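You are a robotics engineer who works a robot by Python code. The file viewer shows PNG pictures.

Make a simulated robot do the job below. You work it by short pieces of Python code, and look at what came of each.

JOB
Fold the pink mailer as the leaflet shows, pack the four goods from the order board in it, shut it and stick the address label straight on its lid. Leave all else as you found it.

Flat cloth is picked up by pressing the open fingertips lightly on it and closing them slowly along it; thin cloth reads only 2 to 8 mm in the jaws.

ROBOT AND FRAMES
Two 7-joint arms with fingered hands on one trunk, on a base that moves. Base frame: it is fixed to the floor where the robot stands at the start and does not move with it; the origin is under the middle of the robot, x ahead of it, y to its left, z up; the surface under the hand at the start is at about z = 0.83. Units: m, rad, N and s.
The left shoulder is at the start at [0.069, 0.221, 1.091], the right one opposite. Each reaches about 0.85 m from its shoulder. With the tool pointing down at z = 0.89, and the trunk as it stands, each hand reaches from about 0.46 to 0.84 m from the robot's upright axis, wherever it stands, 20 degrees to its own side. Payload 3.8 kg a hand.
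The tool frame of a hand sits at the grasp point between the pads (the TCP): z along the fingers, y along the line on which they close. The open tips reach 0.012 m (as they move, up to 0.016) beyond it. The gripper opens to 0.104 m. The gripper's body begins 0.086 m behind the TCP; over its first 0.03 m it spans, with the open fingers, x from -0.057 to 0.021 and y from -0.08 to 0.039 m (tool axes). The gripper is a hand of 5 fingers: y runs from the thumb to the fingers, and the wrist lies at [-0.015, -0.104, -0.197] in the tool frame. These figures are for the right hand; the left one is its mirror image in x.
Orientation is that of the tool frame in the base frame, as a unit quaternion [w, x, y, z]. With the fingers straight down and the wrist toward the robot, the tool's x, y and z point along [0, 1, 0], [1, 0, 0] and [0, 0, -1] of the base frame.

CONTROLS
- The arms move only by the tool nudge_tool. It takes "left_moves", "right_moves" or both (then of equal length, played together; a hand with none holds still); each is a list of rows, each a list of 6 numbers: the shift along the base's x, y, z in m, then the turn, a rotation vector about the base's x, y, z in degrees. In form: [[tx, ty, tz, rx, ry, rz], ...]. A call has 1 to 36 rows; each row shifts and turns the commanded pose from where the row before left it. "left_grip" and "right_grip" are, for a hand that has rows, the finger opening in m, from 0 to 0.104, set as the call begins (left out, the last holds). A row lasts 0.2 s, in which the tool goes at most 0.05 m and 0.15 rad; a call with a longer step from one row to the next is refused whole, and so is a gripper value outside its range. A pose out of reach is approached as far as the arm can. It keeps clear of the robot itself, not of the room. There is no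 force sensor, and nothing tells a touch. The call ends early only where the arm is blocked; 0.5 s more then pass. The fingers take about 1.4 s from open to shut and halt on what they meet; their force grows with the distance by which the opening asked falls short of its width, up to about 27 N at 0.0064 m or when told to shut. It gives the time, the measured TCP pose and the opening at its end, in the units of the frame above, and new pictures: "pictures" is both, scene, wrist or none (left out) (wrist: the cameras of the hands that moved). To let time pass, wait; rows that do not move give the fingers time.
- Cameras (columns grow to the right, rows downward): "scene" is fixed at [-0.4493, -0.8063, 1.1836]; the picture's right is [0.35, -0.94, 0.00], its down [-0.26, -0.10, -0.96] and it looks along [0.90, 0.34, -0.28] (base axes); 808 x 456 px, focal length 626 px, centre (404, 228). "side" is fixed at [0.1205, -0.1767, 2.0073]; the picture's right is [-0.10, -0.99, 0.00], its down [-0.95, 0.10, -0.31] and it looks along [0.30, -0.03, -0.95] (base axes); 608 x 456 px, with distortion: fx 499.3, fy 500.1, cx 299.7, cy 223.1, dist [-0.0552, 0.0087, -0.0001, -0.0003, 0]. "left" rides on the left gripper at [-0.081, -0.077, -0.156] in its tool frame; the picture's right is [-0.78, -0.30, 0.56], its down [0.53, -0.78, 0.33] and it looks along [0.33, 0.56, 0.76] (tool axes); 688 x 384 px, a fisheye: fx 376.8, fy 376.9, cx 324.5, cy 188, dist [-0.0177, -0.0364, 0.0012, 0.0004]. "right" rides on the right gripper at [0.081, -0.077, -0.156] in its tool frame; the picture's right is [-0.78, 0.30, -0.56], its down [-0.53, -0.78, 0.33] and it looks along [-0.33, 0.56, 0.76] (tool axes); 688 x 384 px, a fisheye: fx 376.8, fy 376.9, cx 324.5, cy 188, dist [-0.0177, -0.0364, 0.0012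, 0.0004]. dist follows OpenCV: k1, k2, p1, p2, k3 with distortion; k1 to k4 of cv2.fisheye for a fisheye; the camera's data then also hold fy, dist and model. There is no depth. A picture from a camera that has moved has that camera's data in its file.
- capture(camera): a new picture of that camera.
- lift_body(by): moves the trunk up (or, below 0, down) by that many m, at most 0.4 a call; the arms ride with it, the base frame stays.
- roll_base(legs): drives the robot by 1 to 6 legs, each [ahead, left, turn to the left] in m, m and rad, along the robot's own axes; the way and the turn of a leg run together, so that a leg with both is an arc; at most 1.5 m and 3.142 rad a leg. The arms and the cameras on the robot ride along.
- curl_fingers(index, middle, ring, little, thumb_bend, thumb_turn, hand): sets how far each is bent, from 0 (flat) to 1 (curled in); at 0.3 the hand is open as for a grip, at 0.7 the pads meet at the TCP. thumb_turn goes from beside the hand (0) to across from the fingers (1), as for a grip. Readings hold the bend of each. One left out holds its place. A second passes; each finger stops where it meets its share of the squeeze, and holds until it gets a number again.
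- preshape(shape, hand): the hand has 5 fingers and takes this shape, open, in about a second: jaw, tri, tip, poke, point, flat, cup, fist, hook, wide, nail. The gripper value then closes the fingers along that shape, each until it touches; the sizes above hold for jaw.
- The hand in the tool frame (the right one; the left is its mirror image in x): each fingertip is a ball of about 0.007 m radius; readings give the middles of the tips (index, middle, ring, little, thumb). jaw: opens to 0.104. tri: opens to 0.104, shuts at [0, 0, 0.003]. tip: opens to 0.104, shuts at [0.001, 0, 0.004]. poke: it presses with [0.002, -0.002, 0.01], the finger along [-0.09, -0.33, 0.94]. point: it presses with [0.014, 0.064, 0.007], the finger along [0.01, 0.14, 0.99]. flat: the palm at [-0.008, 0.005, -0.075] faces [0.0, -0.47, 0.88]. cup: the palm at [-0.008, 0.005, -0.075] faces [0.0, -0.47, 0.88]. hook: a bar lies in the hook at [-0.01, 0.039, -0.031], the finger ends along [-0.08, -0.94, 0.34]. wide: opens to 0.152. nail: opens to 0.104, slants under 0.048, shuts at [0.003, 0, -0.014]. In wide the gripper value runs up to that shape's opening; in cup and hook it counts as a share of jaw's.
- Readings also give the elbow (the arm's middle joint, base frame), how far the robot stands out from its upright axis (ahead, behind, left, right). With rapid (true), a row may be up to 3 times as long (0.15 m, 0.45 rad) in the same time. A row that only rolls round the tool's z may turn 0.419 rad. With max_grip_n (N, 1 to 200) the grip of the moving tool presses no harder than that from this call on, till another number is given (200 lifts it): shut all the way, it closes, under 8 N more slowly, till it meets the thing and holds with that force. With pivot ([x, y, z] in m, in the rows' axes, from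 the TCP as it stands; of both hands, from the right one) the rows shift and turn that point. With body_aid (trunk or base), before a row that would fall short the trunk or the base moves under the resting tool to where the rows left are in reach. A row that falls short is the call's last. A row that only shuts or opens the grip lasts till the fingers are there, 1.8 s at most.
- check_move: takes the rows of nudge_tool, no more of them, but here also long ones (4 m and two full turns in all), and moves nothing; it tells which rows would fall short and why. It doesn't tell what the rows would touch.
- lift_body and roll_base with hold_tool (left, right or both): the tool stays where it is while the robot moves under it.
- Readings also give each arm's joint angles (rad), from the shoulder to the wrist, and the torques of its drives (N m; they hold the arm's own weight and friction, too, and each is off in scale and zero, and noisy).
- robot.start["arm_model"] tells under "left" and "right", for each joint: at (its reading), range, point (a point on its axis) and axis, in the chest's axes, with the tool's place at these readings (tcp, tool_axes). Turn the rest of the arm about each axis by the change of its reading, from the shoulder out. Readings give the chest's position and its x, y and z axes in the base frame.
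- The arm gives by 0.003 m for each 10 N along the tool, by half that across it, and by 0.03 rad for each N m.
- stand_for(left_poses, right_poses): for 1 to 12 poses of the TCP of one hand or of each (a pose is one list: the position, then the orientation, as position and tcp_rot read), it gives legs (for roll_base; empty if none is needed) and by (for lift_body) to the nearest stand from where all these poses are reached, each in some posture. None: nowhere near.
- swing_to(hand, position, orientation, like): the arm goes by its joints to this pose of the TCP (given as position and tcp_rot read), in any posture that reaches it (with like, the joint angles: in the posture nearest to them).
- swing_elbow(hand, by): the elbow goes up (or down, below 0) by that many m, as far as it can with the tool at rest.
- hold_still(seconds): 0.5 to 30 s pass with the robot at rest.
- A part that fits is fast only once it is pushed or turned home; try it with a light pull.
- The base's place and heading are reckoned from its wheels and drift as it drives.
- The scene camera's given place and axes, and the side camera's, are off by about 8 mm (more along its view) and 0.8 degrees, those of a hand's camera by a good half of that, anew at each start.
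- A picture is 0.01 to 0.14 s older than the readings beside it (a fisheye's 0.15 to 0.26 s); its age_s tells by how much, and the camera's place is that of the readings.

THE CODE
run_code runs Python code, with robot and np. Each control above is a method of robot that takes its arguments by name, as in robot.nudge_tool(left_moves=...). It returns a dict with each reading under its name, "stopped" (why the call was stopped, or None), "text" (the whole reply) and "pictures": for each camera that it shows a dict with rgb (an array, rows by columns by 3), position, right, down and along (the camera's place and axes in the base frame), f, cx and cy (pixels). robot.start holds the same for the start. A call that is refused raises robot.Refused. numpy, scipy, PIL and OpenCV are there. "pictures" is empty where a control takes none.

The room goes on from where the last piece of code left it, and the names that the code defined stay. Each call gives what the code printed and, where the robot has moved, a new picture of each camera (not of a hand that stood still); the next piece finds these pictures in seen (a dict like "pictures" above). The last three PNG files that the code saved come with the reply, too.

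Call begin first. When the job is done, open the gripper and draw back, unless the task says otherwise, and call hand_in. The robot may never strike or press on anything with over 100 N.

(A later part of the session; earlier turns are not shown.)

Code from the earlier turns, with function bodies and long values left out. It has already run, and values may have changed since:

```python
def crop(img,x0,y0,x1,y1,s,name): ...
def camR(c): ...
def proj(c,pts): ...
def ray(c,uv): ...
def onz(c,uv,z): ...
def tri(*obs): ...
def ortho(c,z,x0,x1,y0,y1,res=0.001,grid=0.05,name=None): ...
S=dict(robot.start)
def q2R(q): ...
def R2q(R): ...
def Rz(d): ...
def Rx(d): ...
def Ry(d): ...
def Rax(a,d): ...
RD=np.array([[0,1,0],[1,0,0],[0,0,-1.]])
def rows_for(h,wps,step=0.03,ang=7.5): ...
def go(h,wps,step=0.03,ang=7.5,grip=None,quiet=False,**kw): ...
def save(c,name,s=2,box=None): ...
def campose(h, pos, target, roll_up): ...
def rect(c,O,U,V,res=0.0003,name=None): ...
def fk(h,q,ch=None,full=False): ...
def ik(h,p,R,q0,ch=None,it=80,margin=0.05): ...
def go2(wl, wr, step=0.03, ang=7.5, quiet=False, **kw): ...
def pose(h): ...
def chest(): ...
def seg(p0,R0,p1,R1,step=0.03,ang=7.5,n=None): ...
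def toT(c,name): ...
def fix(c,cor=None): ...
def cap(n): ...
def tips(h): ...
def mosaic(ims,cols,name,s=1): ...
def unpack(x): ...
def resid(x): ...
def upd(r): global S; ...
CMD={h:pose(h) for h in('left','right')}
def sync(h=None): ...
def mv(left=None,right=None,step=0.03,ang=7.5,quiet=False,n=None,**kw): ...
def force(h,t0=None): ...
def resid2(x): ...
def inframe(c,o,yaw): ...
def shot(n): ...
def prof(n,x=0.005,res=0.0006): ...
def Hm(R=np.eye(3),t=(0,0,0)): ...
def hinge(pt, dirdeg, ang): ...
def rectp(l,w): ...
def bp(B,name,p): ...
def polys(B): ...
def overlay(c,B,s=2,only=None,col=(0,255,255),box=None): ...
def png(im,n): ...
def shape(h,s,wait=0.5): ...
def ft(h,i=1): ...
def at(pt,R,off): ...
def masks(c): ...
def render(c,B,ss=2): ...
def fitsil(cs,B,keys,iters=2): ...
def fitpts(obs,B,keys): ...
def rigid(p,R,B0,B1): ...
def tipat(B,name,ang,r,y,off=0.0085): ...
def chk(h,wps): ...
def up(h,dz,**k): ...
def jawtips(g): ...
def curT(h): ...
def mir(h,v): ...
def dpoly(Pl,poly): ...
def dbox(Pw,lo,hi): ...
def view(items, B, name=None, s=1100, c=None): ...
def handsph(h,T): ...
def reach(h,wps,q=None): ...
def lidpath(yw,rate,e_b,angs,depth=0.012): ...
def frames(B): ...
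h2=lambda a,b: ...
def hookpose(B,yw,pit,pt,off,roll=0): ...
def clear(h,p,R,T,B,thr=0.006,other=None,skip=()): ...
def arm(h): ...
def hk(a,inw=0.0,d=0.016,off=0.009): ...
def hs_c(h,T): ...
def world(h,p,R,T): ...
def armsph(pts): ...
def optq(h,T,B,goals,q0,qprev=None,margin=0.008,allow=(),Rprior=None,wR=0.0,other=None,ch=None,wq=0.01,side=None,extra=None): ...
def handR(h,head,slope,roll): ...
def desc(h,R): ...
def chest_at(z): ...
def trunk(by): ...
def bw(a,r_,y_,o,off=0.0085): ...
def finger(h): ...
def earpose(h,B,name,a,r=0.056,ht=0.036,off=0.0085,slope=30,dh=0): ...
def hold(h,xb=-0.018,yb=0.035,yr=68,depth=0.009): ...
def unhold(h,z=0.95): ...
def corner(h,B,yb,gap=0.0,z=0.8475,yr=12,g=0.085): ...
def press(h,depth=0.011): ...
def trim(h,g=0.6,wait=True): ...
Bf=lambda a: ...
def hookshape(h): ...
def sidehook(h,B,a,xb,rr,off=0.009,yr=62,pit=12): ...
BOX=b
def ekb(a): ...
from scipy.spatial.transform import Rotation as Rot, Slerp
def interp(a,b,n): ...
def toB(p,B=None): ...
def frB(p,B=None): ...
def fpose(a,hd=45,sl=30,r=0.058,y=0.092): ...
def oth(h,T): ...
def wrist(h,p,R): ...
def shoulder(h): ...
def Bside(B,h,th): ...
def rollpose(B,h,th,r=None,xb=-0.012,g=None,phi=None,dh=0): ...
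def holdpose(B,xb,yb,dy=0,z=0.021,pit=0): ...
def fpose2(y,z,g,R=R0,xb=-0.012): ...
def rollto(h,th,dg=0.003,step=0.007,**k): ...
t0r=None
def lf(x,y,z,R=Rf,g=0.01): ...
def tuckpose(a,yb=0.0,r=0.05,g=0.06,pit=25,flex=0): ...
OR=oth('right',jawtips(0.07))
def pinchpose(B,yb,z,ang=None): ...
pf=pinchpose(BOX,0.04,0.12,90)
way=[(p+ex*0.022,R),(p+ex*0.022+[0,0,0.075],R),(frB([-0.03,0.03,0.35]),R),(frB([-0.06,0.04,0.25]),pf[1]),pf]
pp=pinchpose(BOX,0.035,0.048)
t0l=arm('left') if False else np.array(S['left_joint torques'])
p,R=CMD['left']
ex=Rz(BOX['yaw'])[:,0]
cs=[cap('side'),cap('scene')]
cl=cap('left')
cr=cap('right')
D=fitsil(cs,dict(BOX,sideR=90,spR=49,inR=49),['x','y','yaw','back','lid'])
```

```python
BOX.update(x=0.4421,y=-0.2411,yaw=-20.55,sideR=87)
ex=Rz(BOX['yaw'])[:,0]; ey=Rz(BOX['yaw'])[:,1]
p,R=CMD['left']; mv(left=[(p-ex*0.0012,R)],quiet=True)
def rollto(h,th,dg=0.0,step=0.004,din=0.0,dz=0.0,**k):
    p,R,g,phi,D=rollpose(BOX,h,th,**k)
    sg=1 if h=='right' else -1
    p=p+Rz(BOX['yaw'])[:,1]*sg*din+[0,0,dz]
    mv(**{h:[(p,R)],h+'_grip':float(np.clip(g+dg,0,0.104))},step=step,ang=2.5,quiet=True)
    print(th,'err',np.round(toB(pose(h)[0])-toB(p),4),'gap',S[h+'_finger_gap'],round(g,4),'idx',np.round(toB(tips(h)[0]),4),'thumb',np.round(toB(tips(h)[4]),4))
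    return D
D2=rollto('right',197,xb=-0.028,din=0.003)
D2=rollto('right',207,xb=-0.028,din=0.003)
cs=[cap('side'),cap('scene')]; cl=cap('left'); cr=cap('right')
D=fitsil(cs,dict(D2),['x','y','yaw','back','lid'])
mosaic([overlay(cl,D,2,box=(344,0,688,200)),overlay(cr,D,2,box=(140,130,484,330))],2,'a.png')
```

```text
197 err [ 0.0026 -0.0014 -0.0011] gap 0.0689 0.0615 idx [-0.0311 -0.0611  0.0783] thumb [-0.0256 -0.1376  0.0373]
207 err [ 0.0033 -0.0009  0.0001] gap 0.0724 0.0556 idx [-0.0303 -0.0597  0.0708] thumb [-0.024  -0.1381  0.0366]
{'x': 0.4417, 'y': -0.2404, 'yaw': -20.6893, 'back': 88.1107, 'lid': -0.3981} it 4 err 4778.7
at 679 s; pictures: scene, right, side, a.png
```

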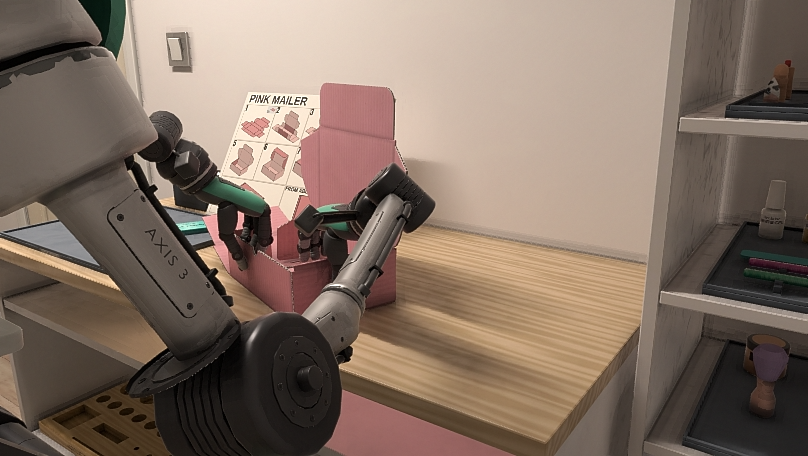

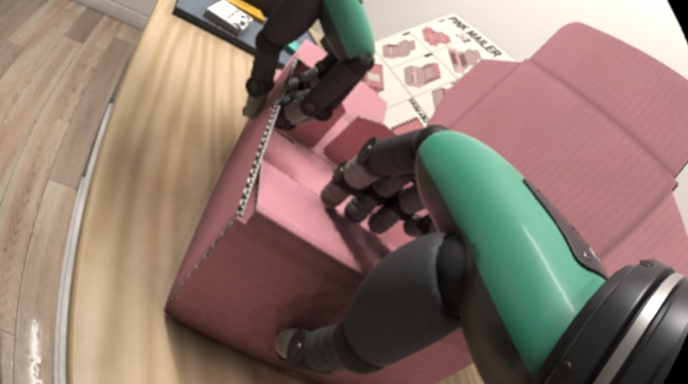

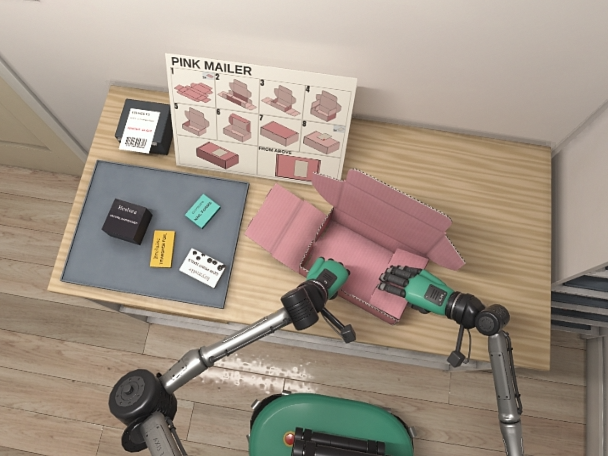

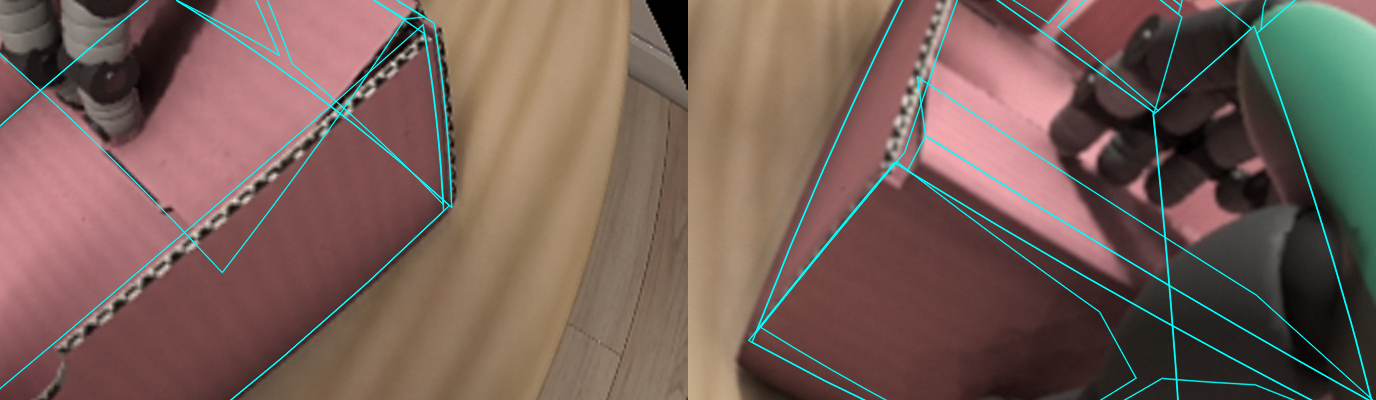

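```python
print(S['right_bend'],S['right_finger_gap'],force('left',t0l))
print(S['text'][:1500])
upd(robot.hold_still(seconds=1))
print(S['right_bend'],S['right_finger_gap'])
mv(right=[CMD['right']],right_grip=0.048,max_grip_n=200,quiet=True)
print(S['right_bend'],S['right_finger_gap'],force('left',t0l),np.round([toB(t) for t in tips('right')],4))
```

```text
[0.43, 0.43, 0.43, 0.43, 0.41, 0.99] 0.0724 [-1.3042  1.6907  9.313 ]
taken
[0.43, 0.43, 0.43, 0.43, 0.41, 0.99] 0.0725
[0.43, 0.43, 0.43, 0.43, 0.41, 0.99] 0.0725 [-1.73    2.8106  9.7163] [[-0.0303 -0.0594  0.0708]
 [-0.0135 -0.0592  0.0708]
 [ 0.0026 -0.0604  0.0747]
 [ 0.0172 -0.0649  0.0871]
 [-0.0246 -0.1384  0.0366]]
at 685 s; pictures: scene, side
```

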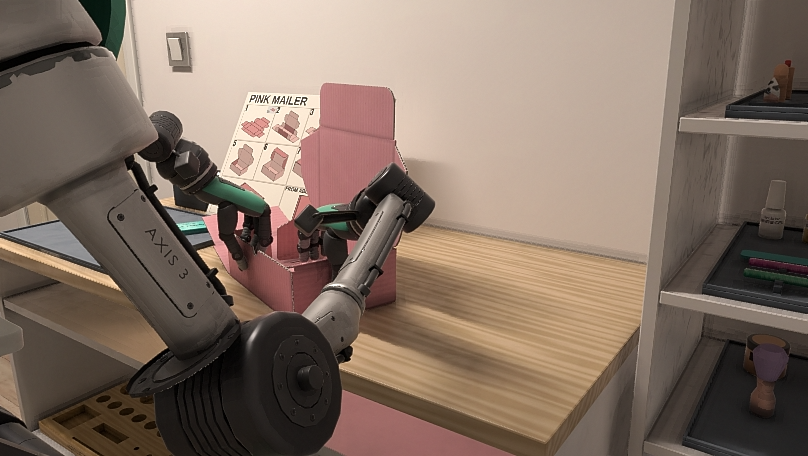

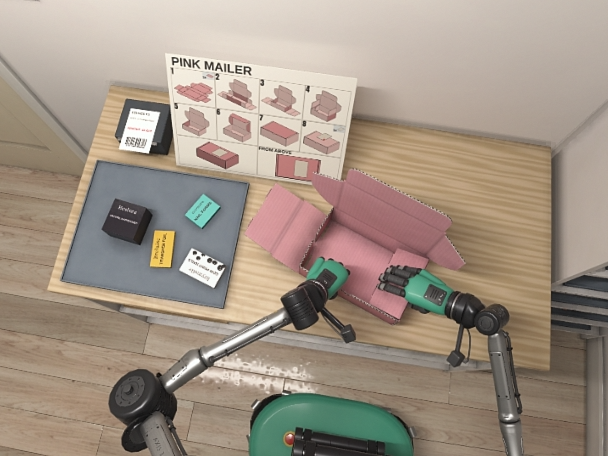

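```python
r=robot.nudge_tool(right_moves=[[0,0,0,0,0,0]],right_grip=0.04); print(r['text']); upd(r)
```

```text
time: 690.4
left_position: [0.3215, -0.2709, 0.8776]
left_tcp_rot: [0.001, 0.916, 0.402, 0.001]
left_finger_gap: 0.0003
left_shape: jaw
left_bend: [0.7, 0.71, 0.71, 0.72, 0.7, 1.0]
left_fingertips: [[-0.0059, 0.0058, 0.0047], [0.0113, 0.0041, 0.0035], [0.027, 0.0021, -0.0005], [0.0423, 0.0008, -0.013], [0.0003, -0.007, 0.0023]]
left_joint angles: [0.724, 0.792, -0.967, 1.955, 0.661, -1.096, 0.529]
left_joint torques: [7.1, 3.17, 4.15, 1.48, 0.0, 0.08, -0.14]
left_elbow: [0.1165, 0.1069, 1.0588]
right_position: [0.2883, -0.4132, 0.8873]
right_tcp_rot: [0.062, 0.299, 0.932, 0.195]
right_finger_gap: 0.0681
right_shape: jaw
right_bend: [0.43, 0.43, 0.43, 0.43, 0.45, 0.99]
right_fingertips: [[0.0059, 0.0417, 0.0047], [-0.0119, 0.0424, 0.0036], [-0.027, 0.0439, 0.0001], [-0.0416, 0.0449, -0.013], [-0.0003, -0.0438, 0.0023]]
right_joint angles: [0.339, 0.349, -0.311, 1.7, 1.244, -1.15, -0.941]
right_joint torques: [8.23, 2.11, 2.58, 8.06, 0.73, 0.66, 0.08]
right_elbow: [-0.125, -0.5777, 0.9643]
right joints allow a turn about the tool's z of: [1.396, -2.618]
trunk travel left (down, up): [-0.297, 0.159]
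robot x, y, heading: [-0.1679, -0.2412, -0.275]
stands out: [0.545, 0.358, 0.489, 0.382]
chest position: [-0.1758, -0.2377, 1.2256]
chest axes: [[0.9611, -0.2679, -0.0672], [0.2685, 0.9633, 0.0], [0.0647, -0.018, 0.9977]]
at 690 s; pictures: scene, right, side
```

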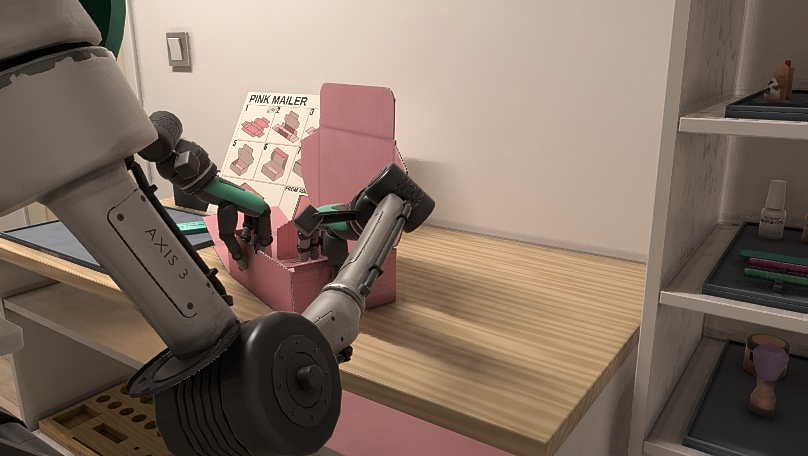

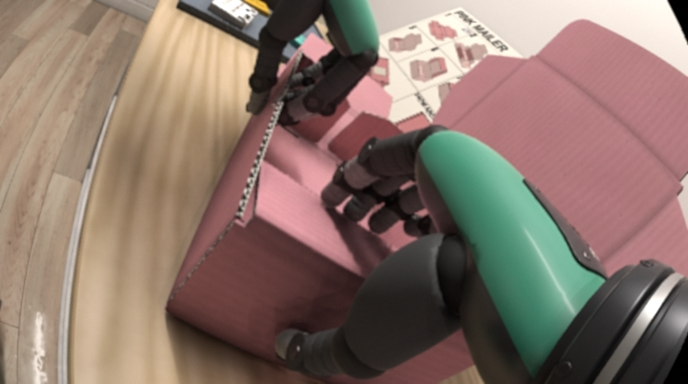

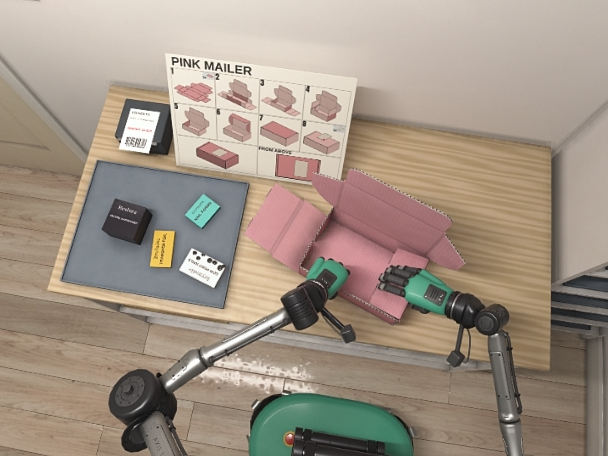

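```python
print(np.round([toB(t) for t in tips('right')],4))
upd(robot.curl_fingers(index=0.49,middle=0.49,ring=0.49,little=0.49,hand='right'))
print(S['time'],S['right_bend'],S['right_finger_gap'],force('left',t0l),np.round([toB(t) for t in tips('right')],4))
upd(robot.hold_still(seconds=1))
print(S['right_bend'],S['right_finger_gap'],force('left',t0l),np.round([toB(t) for t in tips('right')],4),S['right_joint torques'])
cl=cap('left'); cr=cap('right')
mosaic([overlay(cl,D,2,box=(344,0,688,200),only=['front','sideR']),overlay(cr,D,2,box=(140,130,484,330),only=['front','sideR'])],2,'a.png')
```

```text
[[-0.0304 -0.0604  0.0697]
 [-0.0126 -0.0602  0.071 ]
 [ 0.0026 -0.0604  0.0748]
 [ 0.0171 -0.0648  0.0872]
 [-0.0246 -0.1397  0.0376]]
691.6 [0.54, 0.42, 0.49, 0.43, 0.43, 0.99] 0.0586 [-0.8288  1.8693  8.2606] [[-0.0307 -0.0719  0.0654]
 [-0.0152 -0.0592  0.0715]
 [ 0.0021 -0.0688  0.0717]
 [ 0.0197 -0.066   0.0872]
 [-0.025  -0.1406  0.037 ]]
[0.54, 0.42, 0.49, 0.43, 0.43, 0.99] 0.0586 [-1.1123  2.149  10.2506] [[-0.0306 -0.0719  0.0653]
 [-0.0143 -0.0591  0.0709]
 [ 0.0022 -0.0689  0.0716]
 [ 0.0198 -0.0661  0.0871]
 [-0.0251 -0.1406  0.0368]] [8.17, 2.37, 2.5, 8.04, 0.66, 0.77, 0.07]
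at 693 s; pictures: scene, right, side, a.png
```

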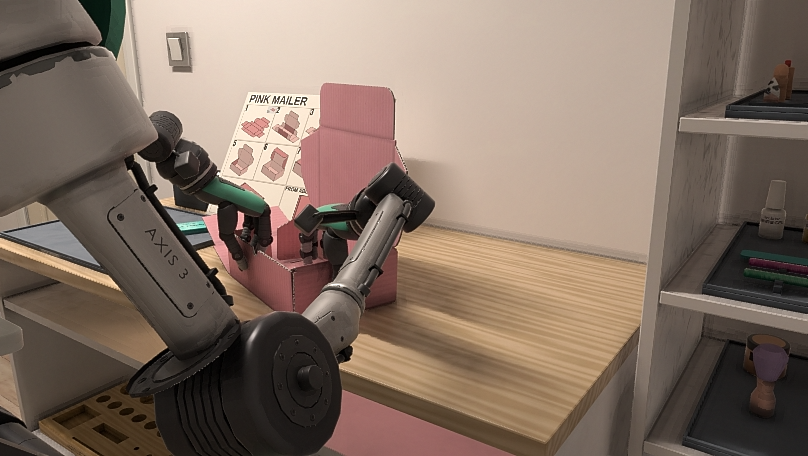

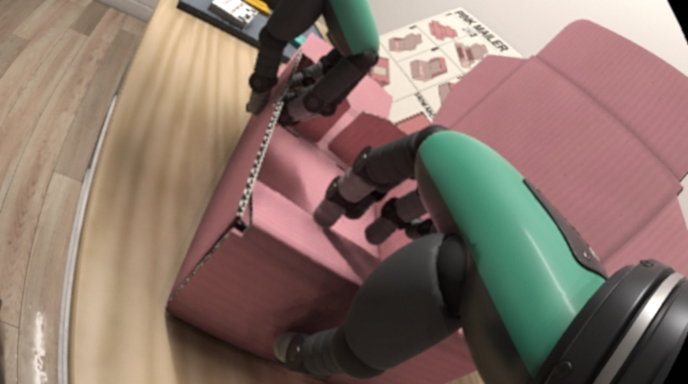

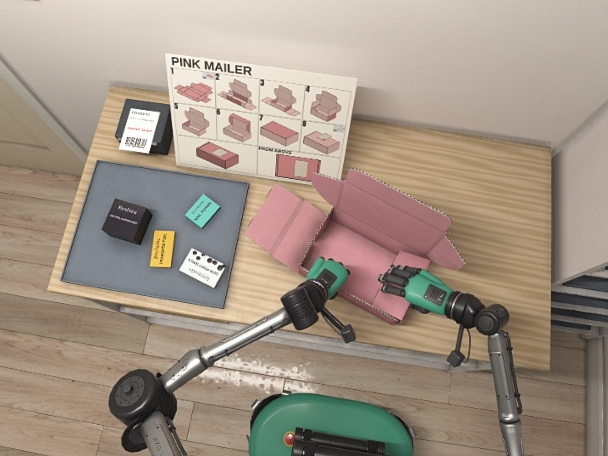

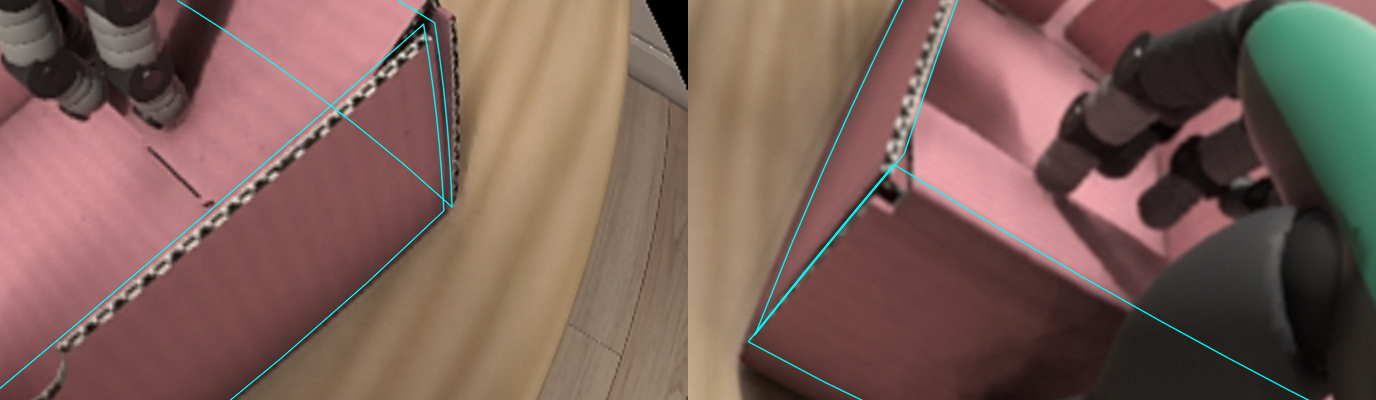

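```python
def armfit(h,th,r,zt=None,din=0.0,step=0.003,i=0):
    # move the arm so that thumb sits on the outer wall and finger i on the flap at angle th
    s='R' if h=='right' else 'L'; sg=1 if h=='right' else -1
    T=np.array([toB(t) for t in tips(h)]); th0=T[4]; f0=T[i]
    L=np.hypot(*(f0-th0)[1:])
    D=Bside(BOX,h,th)
    F=toB(bp(D,'in'+s,(r,0,-0.0085)))
    yT=-sg*(0.1345-din); ds=abs(F[1]-yT)
    if L<=ds: print('L short',L,ds); dzz=0; F[1]=yT+sg*L
    else: dzz=np.sqrt(L*L-ds*ds)
    phi1=np.arctan2(dzz,abs(F[1]-yT)); phi0=np.arctan2(f0[2]-th0[2],sg*(f0[1]-th0[1]))
    return L,np.degrees(phi0),np.degrees(phi1),F,F[2]-dzz
for th,r in ((212,0.052),(218,0.052),(222,0.056)): print(th,r,armfit('right',th,r))
```

```text
212 0.052 (np.float64(0.07435570222914073), np.float64(22.522575743375622), np.float64(30.450269772066267), array([-0.    , -0.0704,  0.064 ]), np.float64(0.026348334247756434))
218 0.052 (np.float64(0.07435570222914073), np.float64(22.522575743375622), np.float64(33.645101719855035), array([-0.    , -0.0726,  0.0587]), np.float64(0.017494107785749557))
222 0.056 (np.float64(0.07435570222914073), np.float64(22.522575743375622), np.float64(31.920120207671918), array([-0.    , -0.0714,  0.0526]), np.float64(0.013284741634707192))
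at 693 s; pictures: none, as the robot has not moved
```

```python
def armto(h,F,T,i=0,step=0.003):
    # rigid move in the box's y-z plane: thumb -> T (y,z), finger i in the direction of F (y,z)
    Tt=np.array([toB(t) for t in tips(h)]); a=Tt[4]; b=Tt[i]
    a0=np.arctan2(b[2]-a[2],b[1]-a[1]); a1=np.arctan2(F[1]-T[1],F[0]-T[0])
    da=(a1-a0+np.pi)%(2*np.pi)-np.pi
    exb=Rz(BOX['yaw'])[:,0]
    Q=Rot.from_rotvec(exb*da).as_matrix()
    p,R=CMD[h]; piv=tips(h)[4]; new=frB([a[0],T[0],T[1]])
    ws=[]
    for t in np.linspace(0,1,5)[1:]:
        Qt=Rot.from_rotvec(exb*da*t).as_matrix()
        ws.append((piv+(new-piv)*t+Qt@(p-piv),Qt@R))
    mv(**{h:ws},step=step,ang=2,quiet=True)
    print('turn',round(np.degrees(da),1),'tips',np.round([toB(t)[1:] for t in tips(h)],4).tolist(),S[h+'_bend'],'err',np.round(toB(pose(h)[0])-toB(CMD[h][0]),4))
def Fof(h,th,r):
    s='R' if h=='right' else 'L'
    return toB(bp(Bside(BOX,h,th),'in'+s,(r,0,-0.0085)))[1:]
def look(th,h='right'):
    cl=cap('left'); cr=cap('right'); D=Bside(BOX,h,th)
    mosaic([overlay(cl,D,2,box=(344,0,688,200),only=['front','sideR','inR']),overlay(cr,D,2,box=(140,130,484,330),only=['front','sideR','inR'])],2,'a.png')
armto('right',Fof('right',217,0.065),(-0.134,0.042))
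print(force('left',t0l)); look(217)
```

```text
turn -14.8 tips [[-0.062, 0.0502], [-0.0534, 0.051], [-0.0548, 0.0556], [-0.0481, 0.0699], [-0.1348, 0.0395]] [0.55, 0.49, 0.49, 0.43, 0.42, 0.99] err [ 0.0034  0.0005 -0.0012]
[-1.7228  2.9234  9.7145]
at 695 s; pictures: scene, right, side, a.png
```

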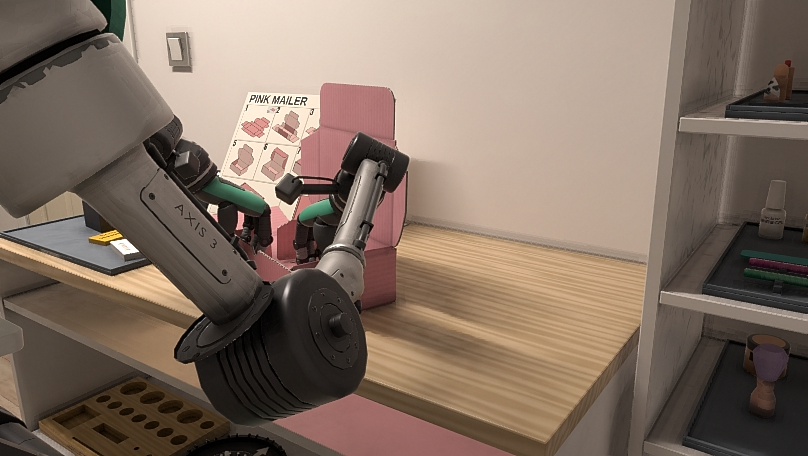

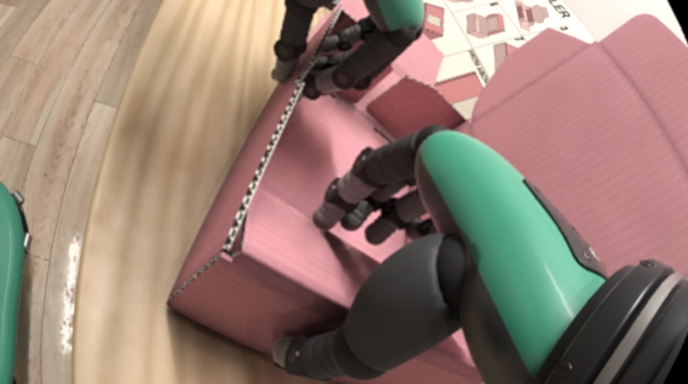

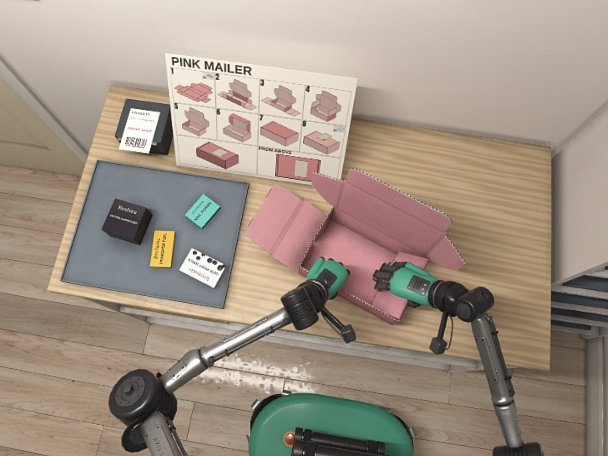

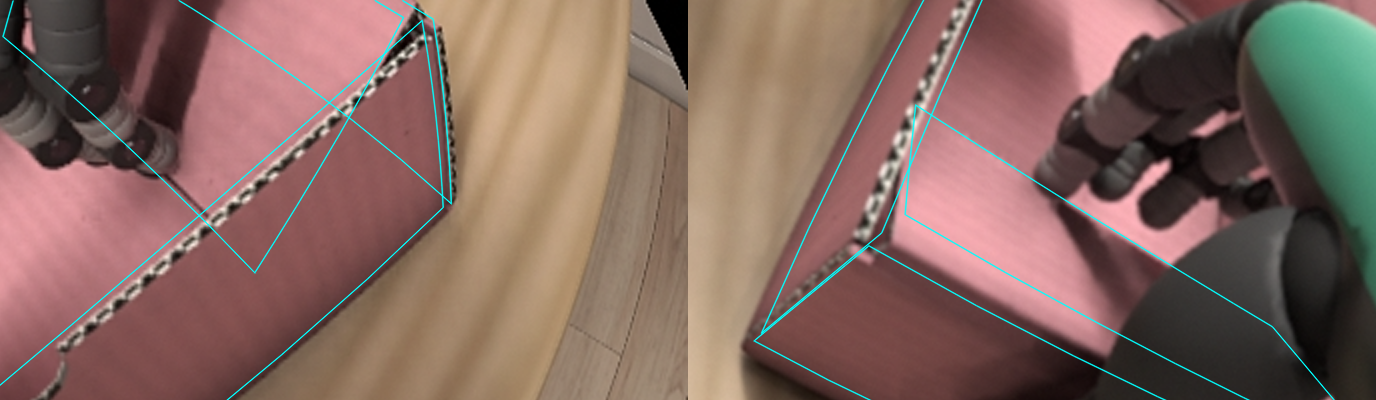

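```python
def Lnow(h,i=0):
    T=np.array([toB(t) for t in tips(h)]); return np.hypot(*(T[i]-T[4])[1:])
def thfor(h,L,r,T):
    ths=np.arange(190,271); d=[np.linalg.norm(Fof(h,t,r)-np.array(T)) for t in ths]
    return ths[int(np.argmin(np.abs(np.array(d)-L)))]
for b,zt in ((0.57,0.040),(0.63,0.036)):
    upd(robot.curl_fingers(index=b-0.02,middle=b,ring=b,little=b-0.05,hand='right'))
    L=min(Lnow('right',0),Lnow('right',1)); th=thfor('right',L,0.064,(-0.134,zt))
    print('L',round(Lnow('right',0),4),round(Lnow('right',1),4),th,S['right_bend'],np.round([toB(t)[1:] for t in tips('right')],4).tolist())
    armto('right',Fof('right',th,0.064),(-0.134,zt))
print(force('left',t0l)); look(th)
```

```text
L 0.0735 0.0727 217 [0.55, 0.56, 0.56, 0.49, 0.43, 0.99] [[-0.0619, 0.0504], [-0.0627, 0.0501], [-0.0638, 0.0544], [-0.0546, 0.0679], [-0.1346, 0.0396]]
turn 1.3 tips [[-0.062, 0.0529], [-0.0667, 0.0531], [-0.0638, 0.057], [-0.0591, 0.07], [-0.1352, 0.041]] [0.55, 0.58, 0.56, 0.52, 0.43, 0.99] err [ 0.0036  0.0001 -0.0005]
L 0.0665 0.0652 227 [0.61, 0.61, 0.63, 0.57, 0.44, 0.99] [[-0.0697, 0.0522], [-0.0706, 0.0495], [-0.0729, 0.0556], [-0.0666, 0.0686], [-0.1353, 0.041]]
turn -4.1 tips [[-0.0697, 0.046], [-0.0722, 0.0447], [-0.0726, 0.0497], [-0.0655, 0.0623], [-0.1359, 0.0394]] [0.61, 0.61, 0.63, 0.57, 0.44, 1.0] err [ 0.0039 -0.0022  0.0031]
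[-1.7333  5.0293 11.0622]
at 699 s; pictures: scene, right, side, a.png
```

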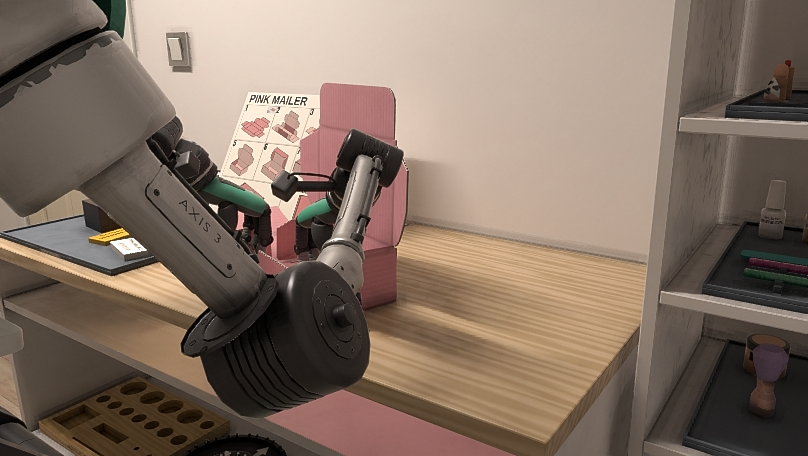

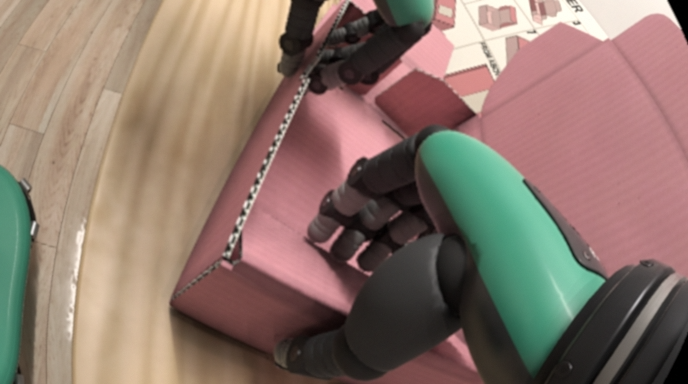

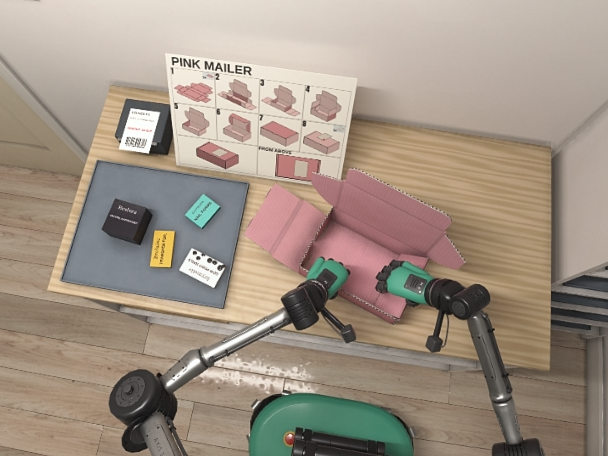

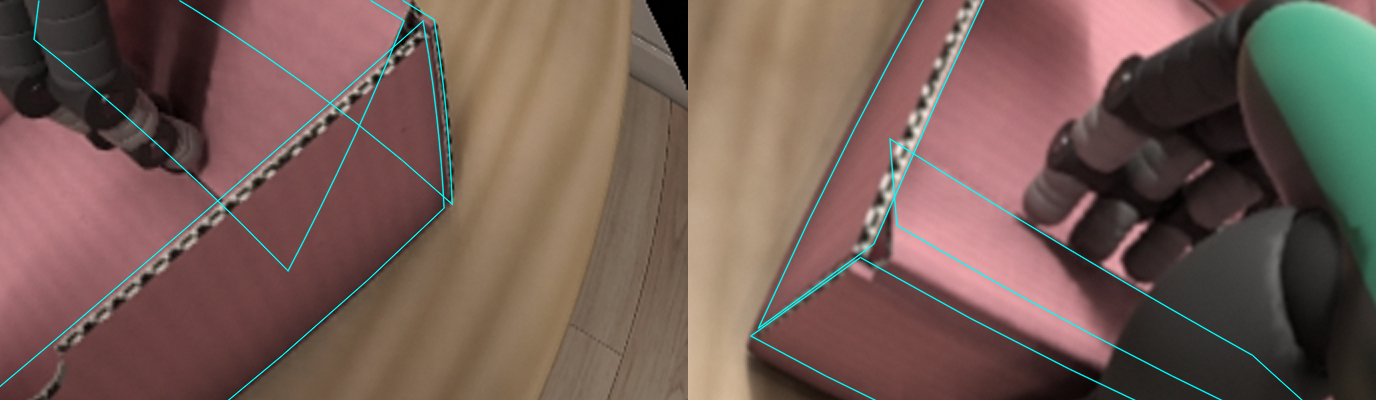

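```python
for b,zt in ((0.69,0.033),):
    upd(robot.curl_fingers(index=b,middle=b,ring=b,little=b-0.05,hand='right'))
    L=min(Lnow('right',0),Lnow('right',1)); th=thfor('right',L,0.06,(-0.1345,zt))
    print('L',round(Lnow('right',0),4),round(Lnow('right',1),4),th,S['right_bend'],np.round([toB(t)[1:] for t in tips('right')],4).tolist())
    armto('right',Fof('right',th,0.06),(-0.1355,zt+0.002))
print(force('left',t0l)); look(th)
Tn=np.array([ft('right',i) for i in range(5)])
print(clear('right',*pose('right'),Tn,Bside(BOX,'right',th),thr=0.012))
print(toB(pose('right')[0]), np.round(Rz(-BOX['yaw'])@pose('right')[1],2))
```

```text
L 0.0559 0.0603 237 [0.69, 0.65, 0.69, 0.64, 0.45, 1.0] [[-0.0798, 0.0439], [-0.0754, 0.0429], [-0.0796, 0.0478], [-0.0738, 0.0612], [-0.1356, 0.0391]]
turn -2.9 tips [[-0.0853, 0.0394], [-0.0775, 0.037], [-0.0796, 0.0422], [-0.0731, 0.0552], [-0.1358, 0.0368]] [0.71, 0.65, 0.69, 0.64, 0.45, 1.0] err [ 0.0034 -0.002   0.0043]
[1.2986 2.5505 8.5348]
{'thumb/eFR': -1, 'thumb_tip/eFR': 0, 'thumb/sideR': -1, 'thumb_tip/sideR': 1, 'thumb/spR': -1, 'index/inR': 12, 'index_tip/inR': -4, 'middle_tip/inR': 1, 'ring_tip/inR': 2, 'thumb/inR': 5}
[-0.0246 -0.0889  0.0421] [[-1.    0.01  0.  ]
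 [ 0.01  1.    0.05]
 [-0.    0.05 -1.  ]]
at 701 s; pictures: scene, right, side, a.png
```

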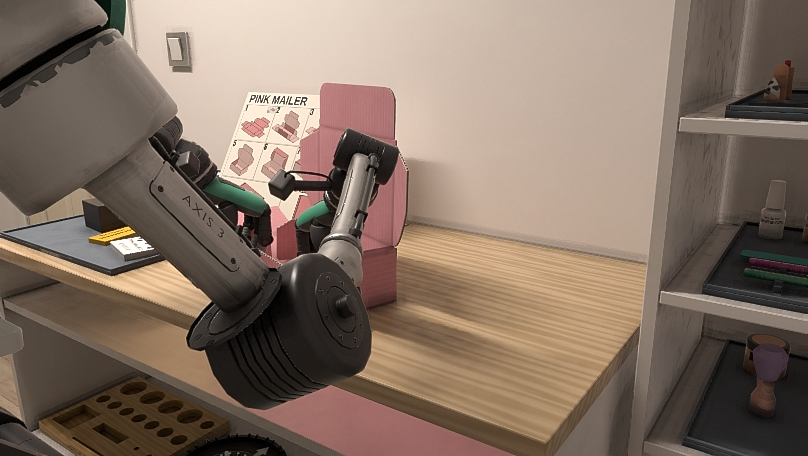

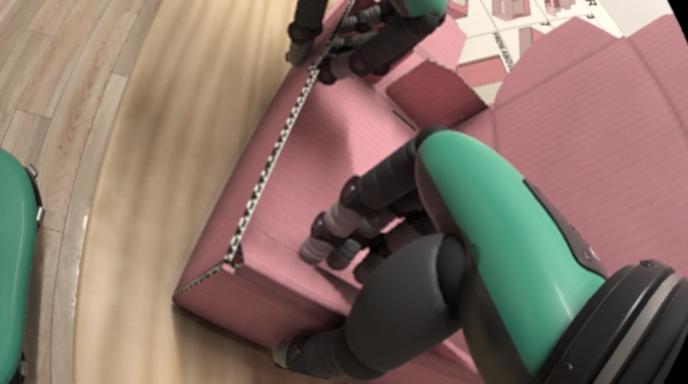

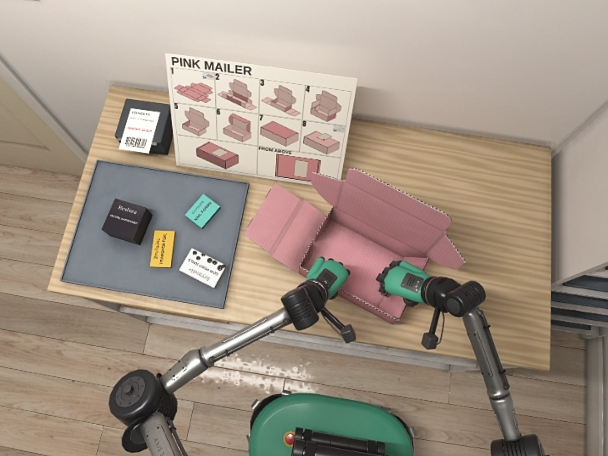

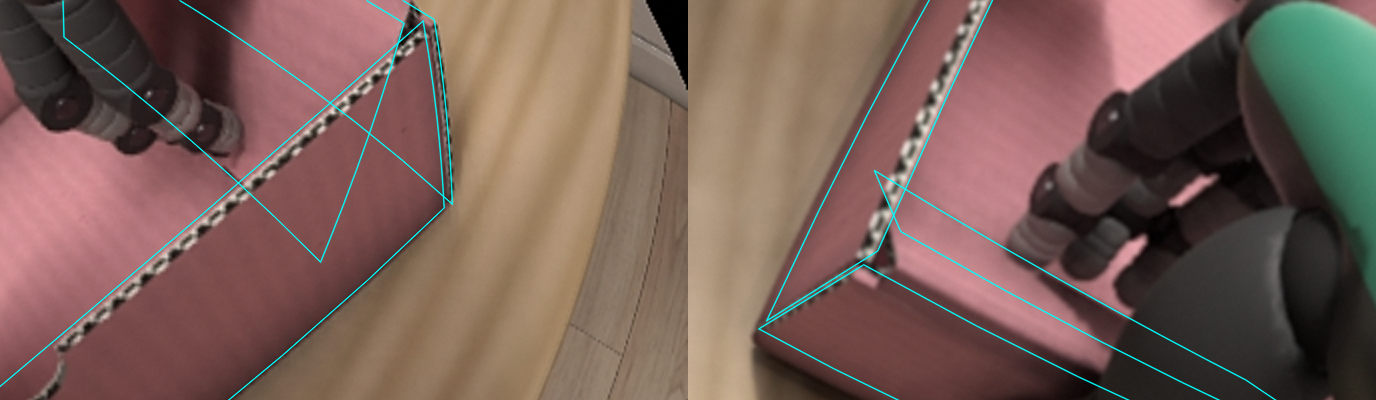

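```python
def outstep(h,dy,dz,tb):
    sg=1 if h=='right' else -1
    p,R=CMD[h]
    mv(**{h:[(p-sg*Rz(BOX['yaw'])[:,1]*dy+[0,0,dz],R)]},step=0.003,quiet=True)
    upd(robot.curl_fingers(thumb_bend=tb,hand=h))
    T=np.array([toB(t) for t in tips(h)])
    print('idx',np.round(T[0,1:],4),'mid',np.round(T[1,1:],4),'thumb',np.round(T[4,1:],4),S[h+'_bend'],'err',np.round(toB(pose(h)[0])-toB(CMD[h][0]),4),np.round(force('left' if h=='right' else 'right',t0l if h=='right' else t0r),1))
for dy,dz,tb in ((0.005,-0.002,0.49),(0.005,-0.002,0.53),(0.005,-0.002,0.57)):
    outstep('right',dy,dz,tb)
look(256)
```

```text
idx [-0.079   0.0341] mid [-0.0852  0.0331] thumb [-0.1322  0.0327] [0.65, 0.7, 0.69, 0.64, 0.5, 1.0] err [0.0033 0.0003 0.0017] [0.3 4.4 8.4]
idx [-0.0858  0.0298] mid [-0.088   0.0291] thumb [-0.131   0.0307] [0.68, 0.7, 0.69, 0.64, 0.5, 1.0] err [ 0.0038  0.0017 -0.0006] [-0.3  6.9  9.6]
idx [-0.0951  0.0291] mid [-0.0953  0.0267] thumb [-0.1317  0.0273] [0.68, 0.67, 0.68, 0.64, 0.59, 1.0] err [ 0.0032 -0.0026  0.0007] [1.  6.4 8.4]
at 708 s; pictures: scene, right, side, a.png
```

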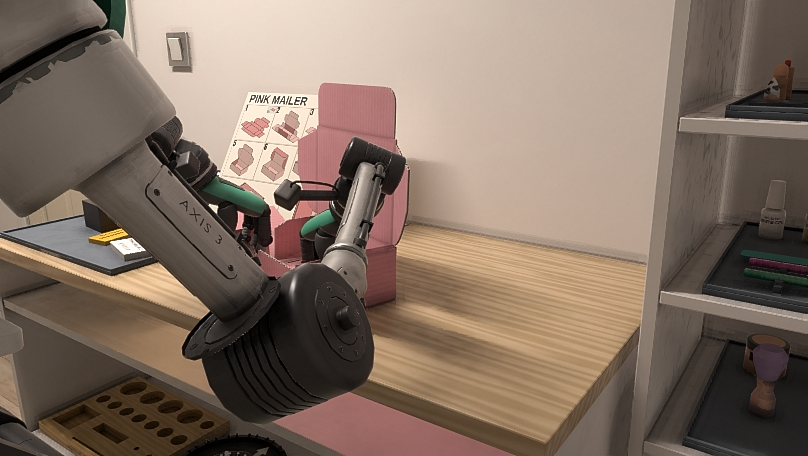

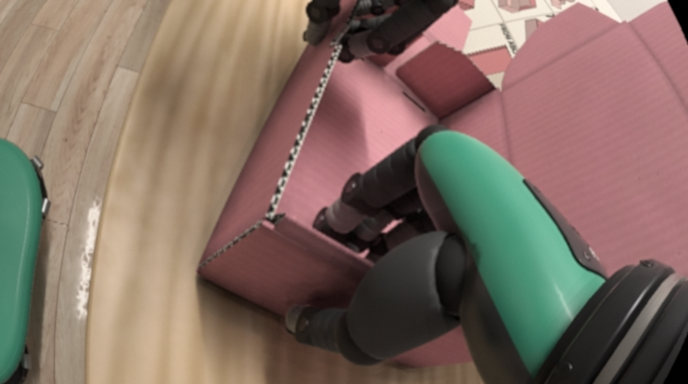

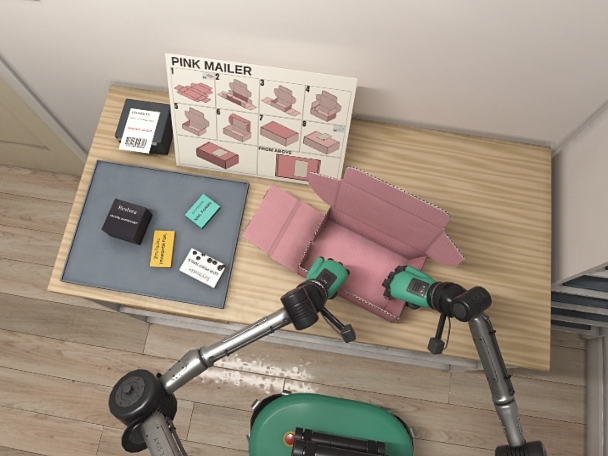

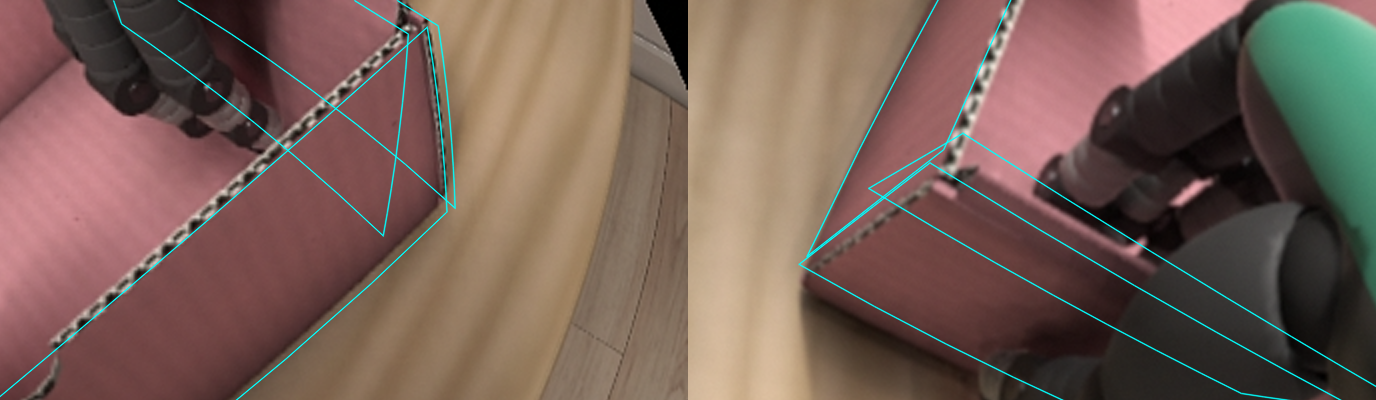

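```python
cs=[cap('side'),cap('scene')]
D=fitsil(cs,Bside(BOX,'right',252),['x','y','yaw','back','lid'])
BOX.update(x=D['x'],y=D['y'],yaw=D['yaw'])
for dy,dz,tb in ((0.006,-0.001,0.61),(0.006,0.0,0.65)):
    outstep('right',dy,dz,tb)
look(265)
print(toB(pose('right')[0]))
```

```text
{'x': 0.4448, 'y': -0.2381, 'yaw': -19.171, 'back': 88.5652, 'lid': -1.296} it 3 err 5712.3
idx [-0.1002  0.027 ] mid [-0.0997  0.0234] thumb [-0.1357  0.0239] [0.67, 0.65, 0.67, 0.64, 0.61, 1.0] err [ 0.0012  0.0017 -0.001 ] [-2.1  4.7  9.1]
idx [-0.1093  0.024 ] mid [-0.1074  0.0212] thumb [-0.1343  0.0246] [0.67, 0.64, 0.68, 0.64, 0.66, 1.0] err [ 0.0021 -0.0016 -0.0016] [-1.1  4.9 10.5]
[-0.0299 -0.1185  0.0292]
at 711 s; pictures: scene, right, side, a.png
```

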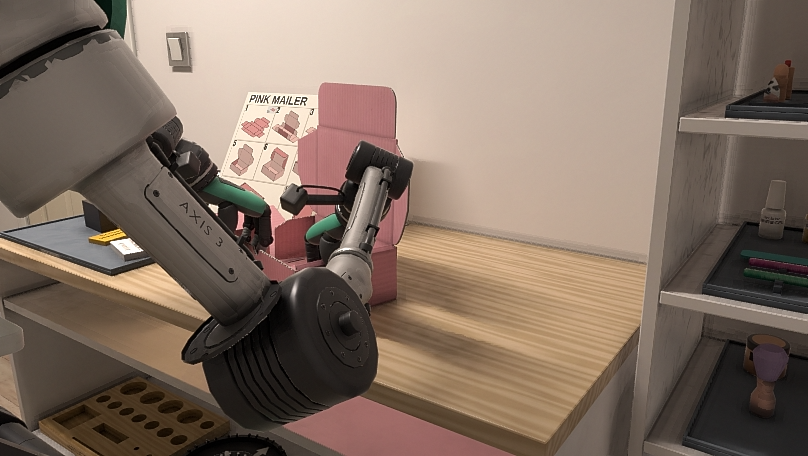

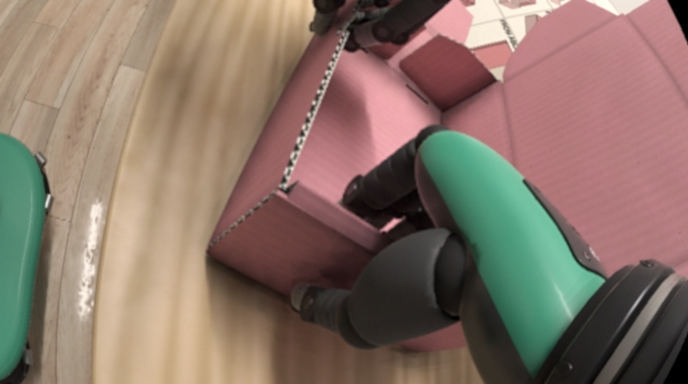

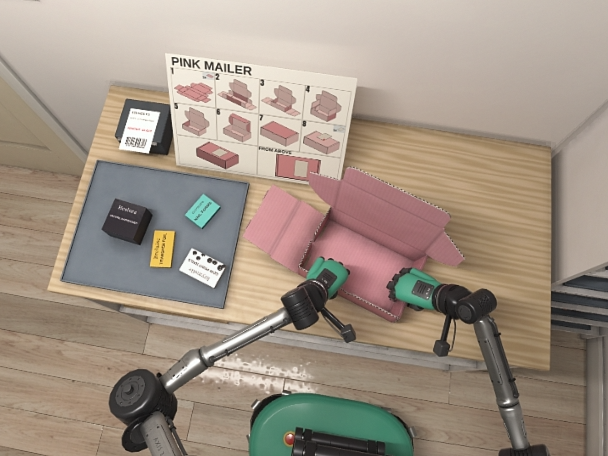

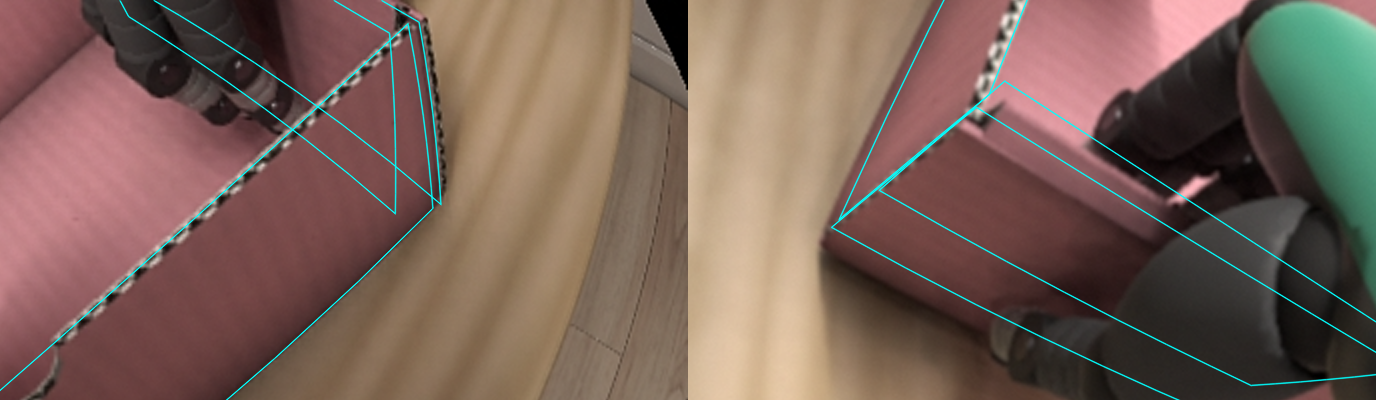

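```python
p,R=CMD['right']
ey=Rz(BOX['yaw'])[:,1]; ex=Rz(BOX['yaw'])[:,0]
mv(right=[(p-ey*0.003,R)],right_grip=0.0,quiet=True)
upd(robot.hold_still(seconds=1))
print(S['right_finger_gap'],np.round([toB(t) for t in tips('right')],4))
p,R=CMD['right']
mv(right=[(p+[0,0,-0.004],R)],step=0.002,quiet=True)
print(S['right_finger_gap'],np.round([toB(t) for t in tips('right')],4))
c0=cap('left')
mv(right=[(p,R)],right_grip=0.03,quiet=True)
upd(robot.hold_still(seconds=0.5))
print(S['right_finger_gap'],np.round([toB(t) for t in tips('right')],4))
c1=cap('left')
mosaic([c['rgb'][0:200,344:688] for c in (c0,c1)],2,'a.png',s=2)
```

```text
0.0007 [[-0.0353 -0.1147  0.0256]
 [-0.0177 -0.1146  0.0252]
 [-0.0027 -0.1141  0.0298]
 [ 0.0134 -0.1151  0.041 ]
 [-0.0303 -0.1352  0.0258]]
0.0006 [[-0.0335 -0.1153  0.0235]
 [-0.0159 -0.1153  0.023 ]
 [-0.001  -0.1148  0.0276]
 [ 0.0152 -0.116   0.0388]
 [-0.0287 -0.1358  0.0236]]
0.0368 [[-0.0342 -0.0913  0.0287]
 [-0.0169 -0.091   0.0296]
 [-0.0002 -0.0967  0.0313]
 [ 0.0149 -0.0971  0.0439]
 [-0.0295 -0.1429  0.0262]]
at 715 s; pictures: scene, right, side, a.png
```

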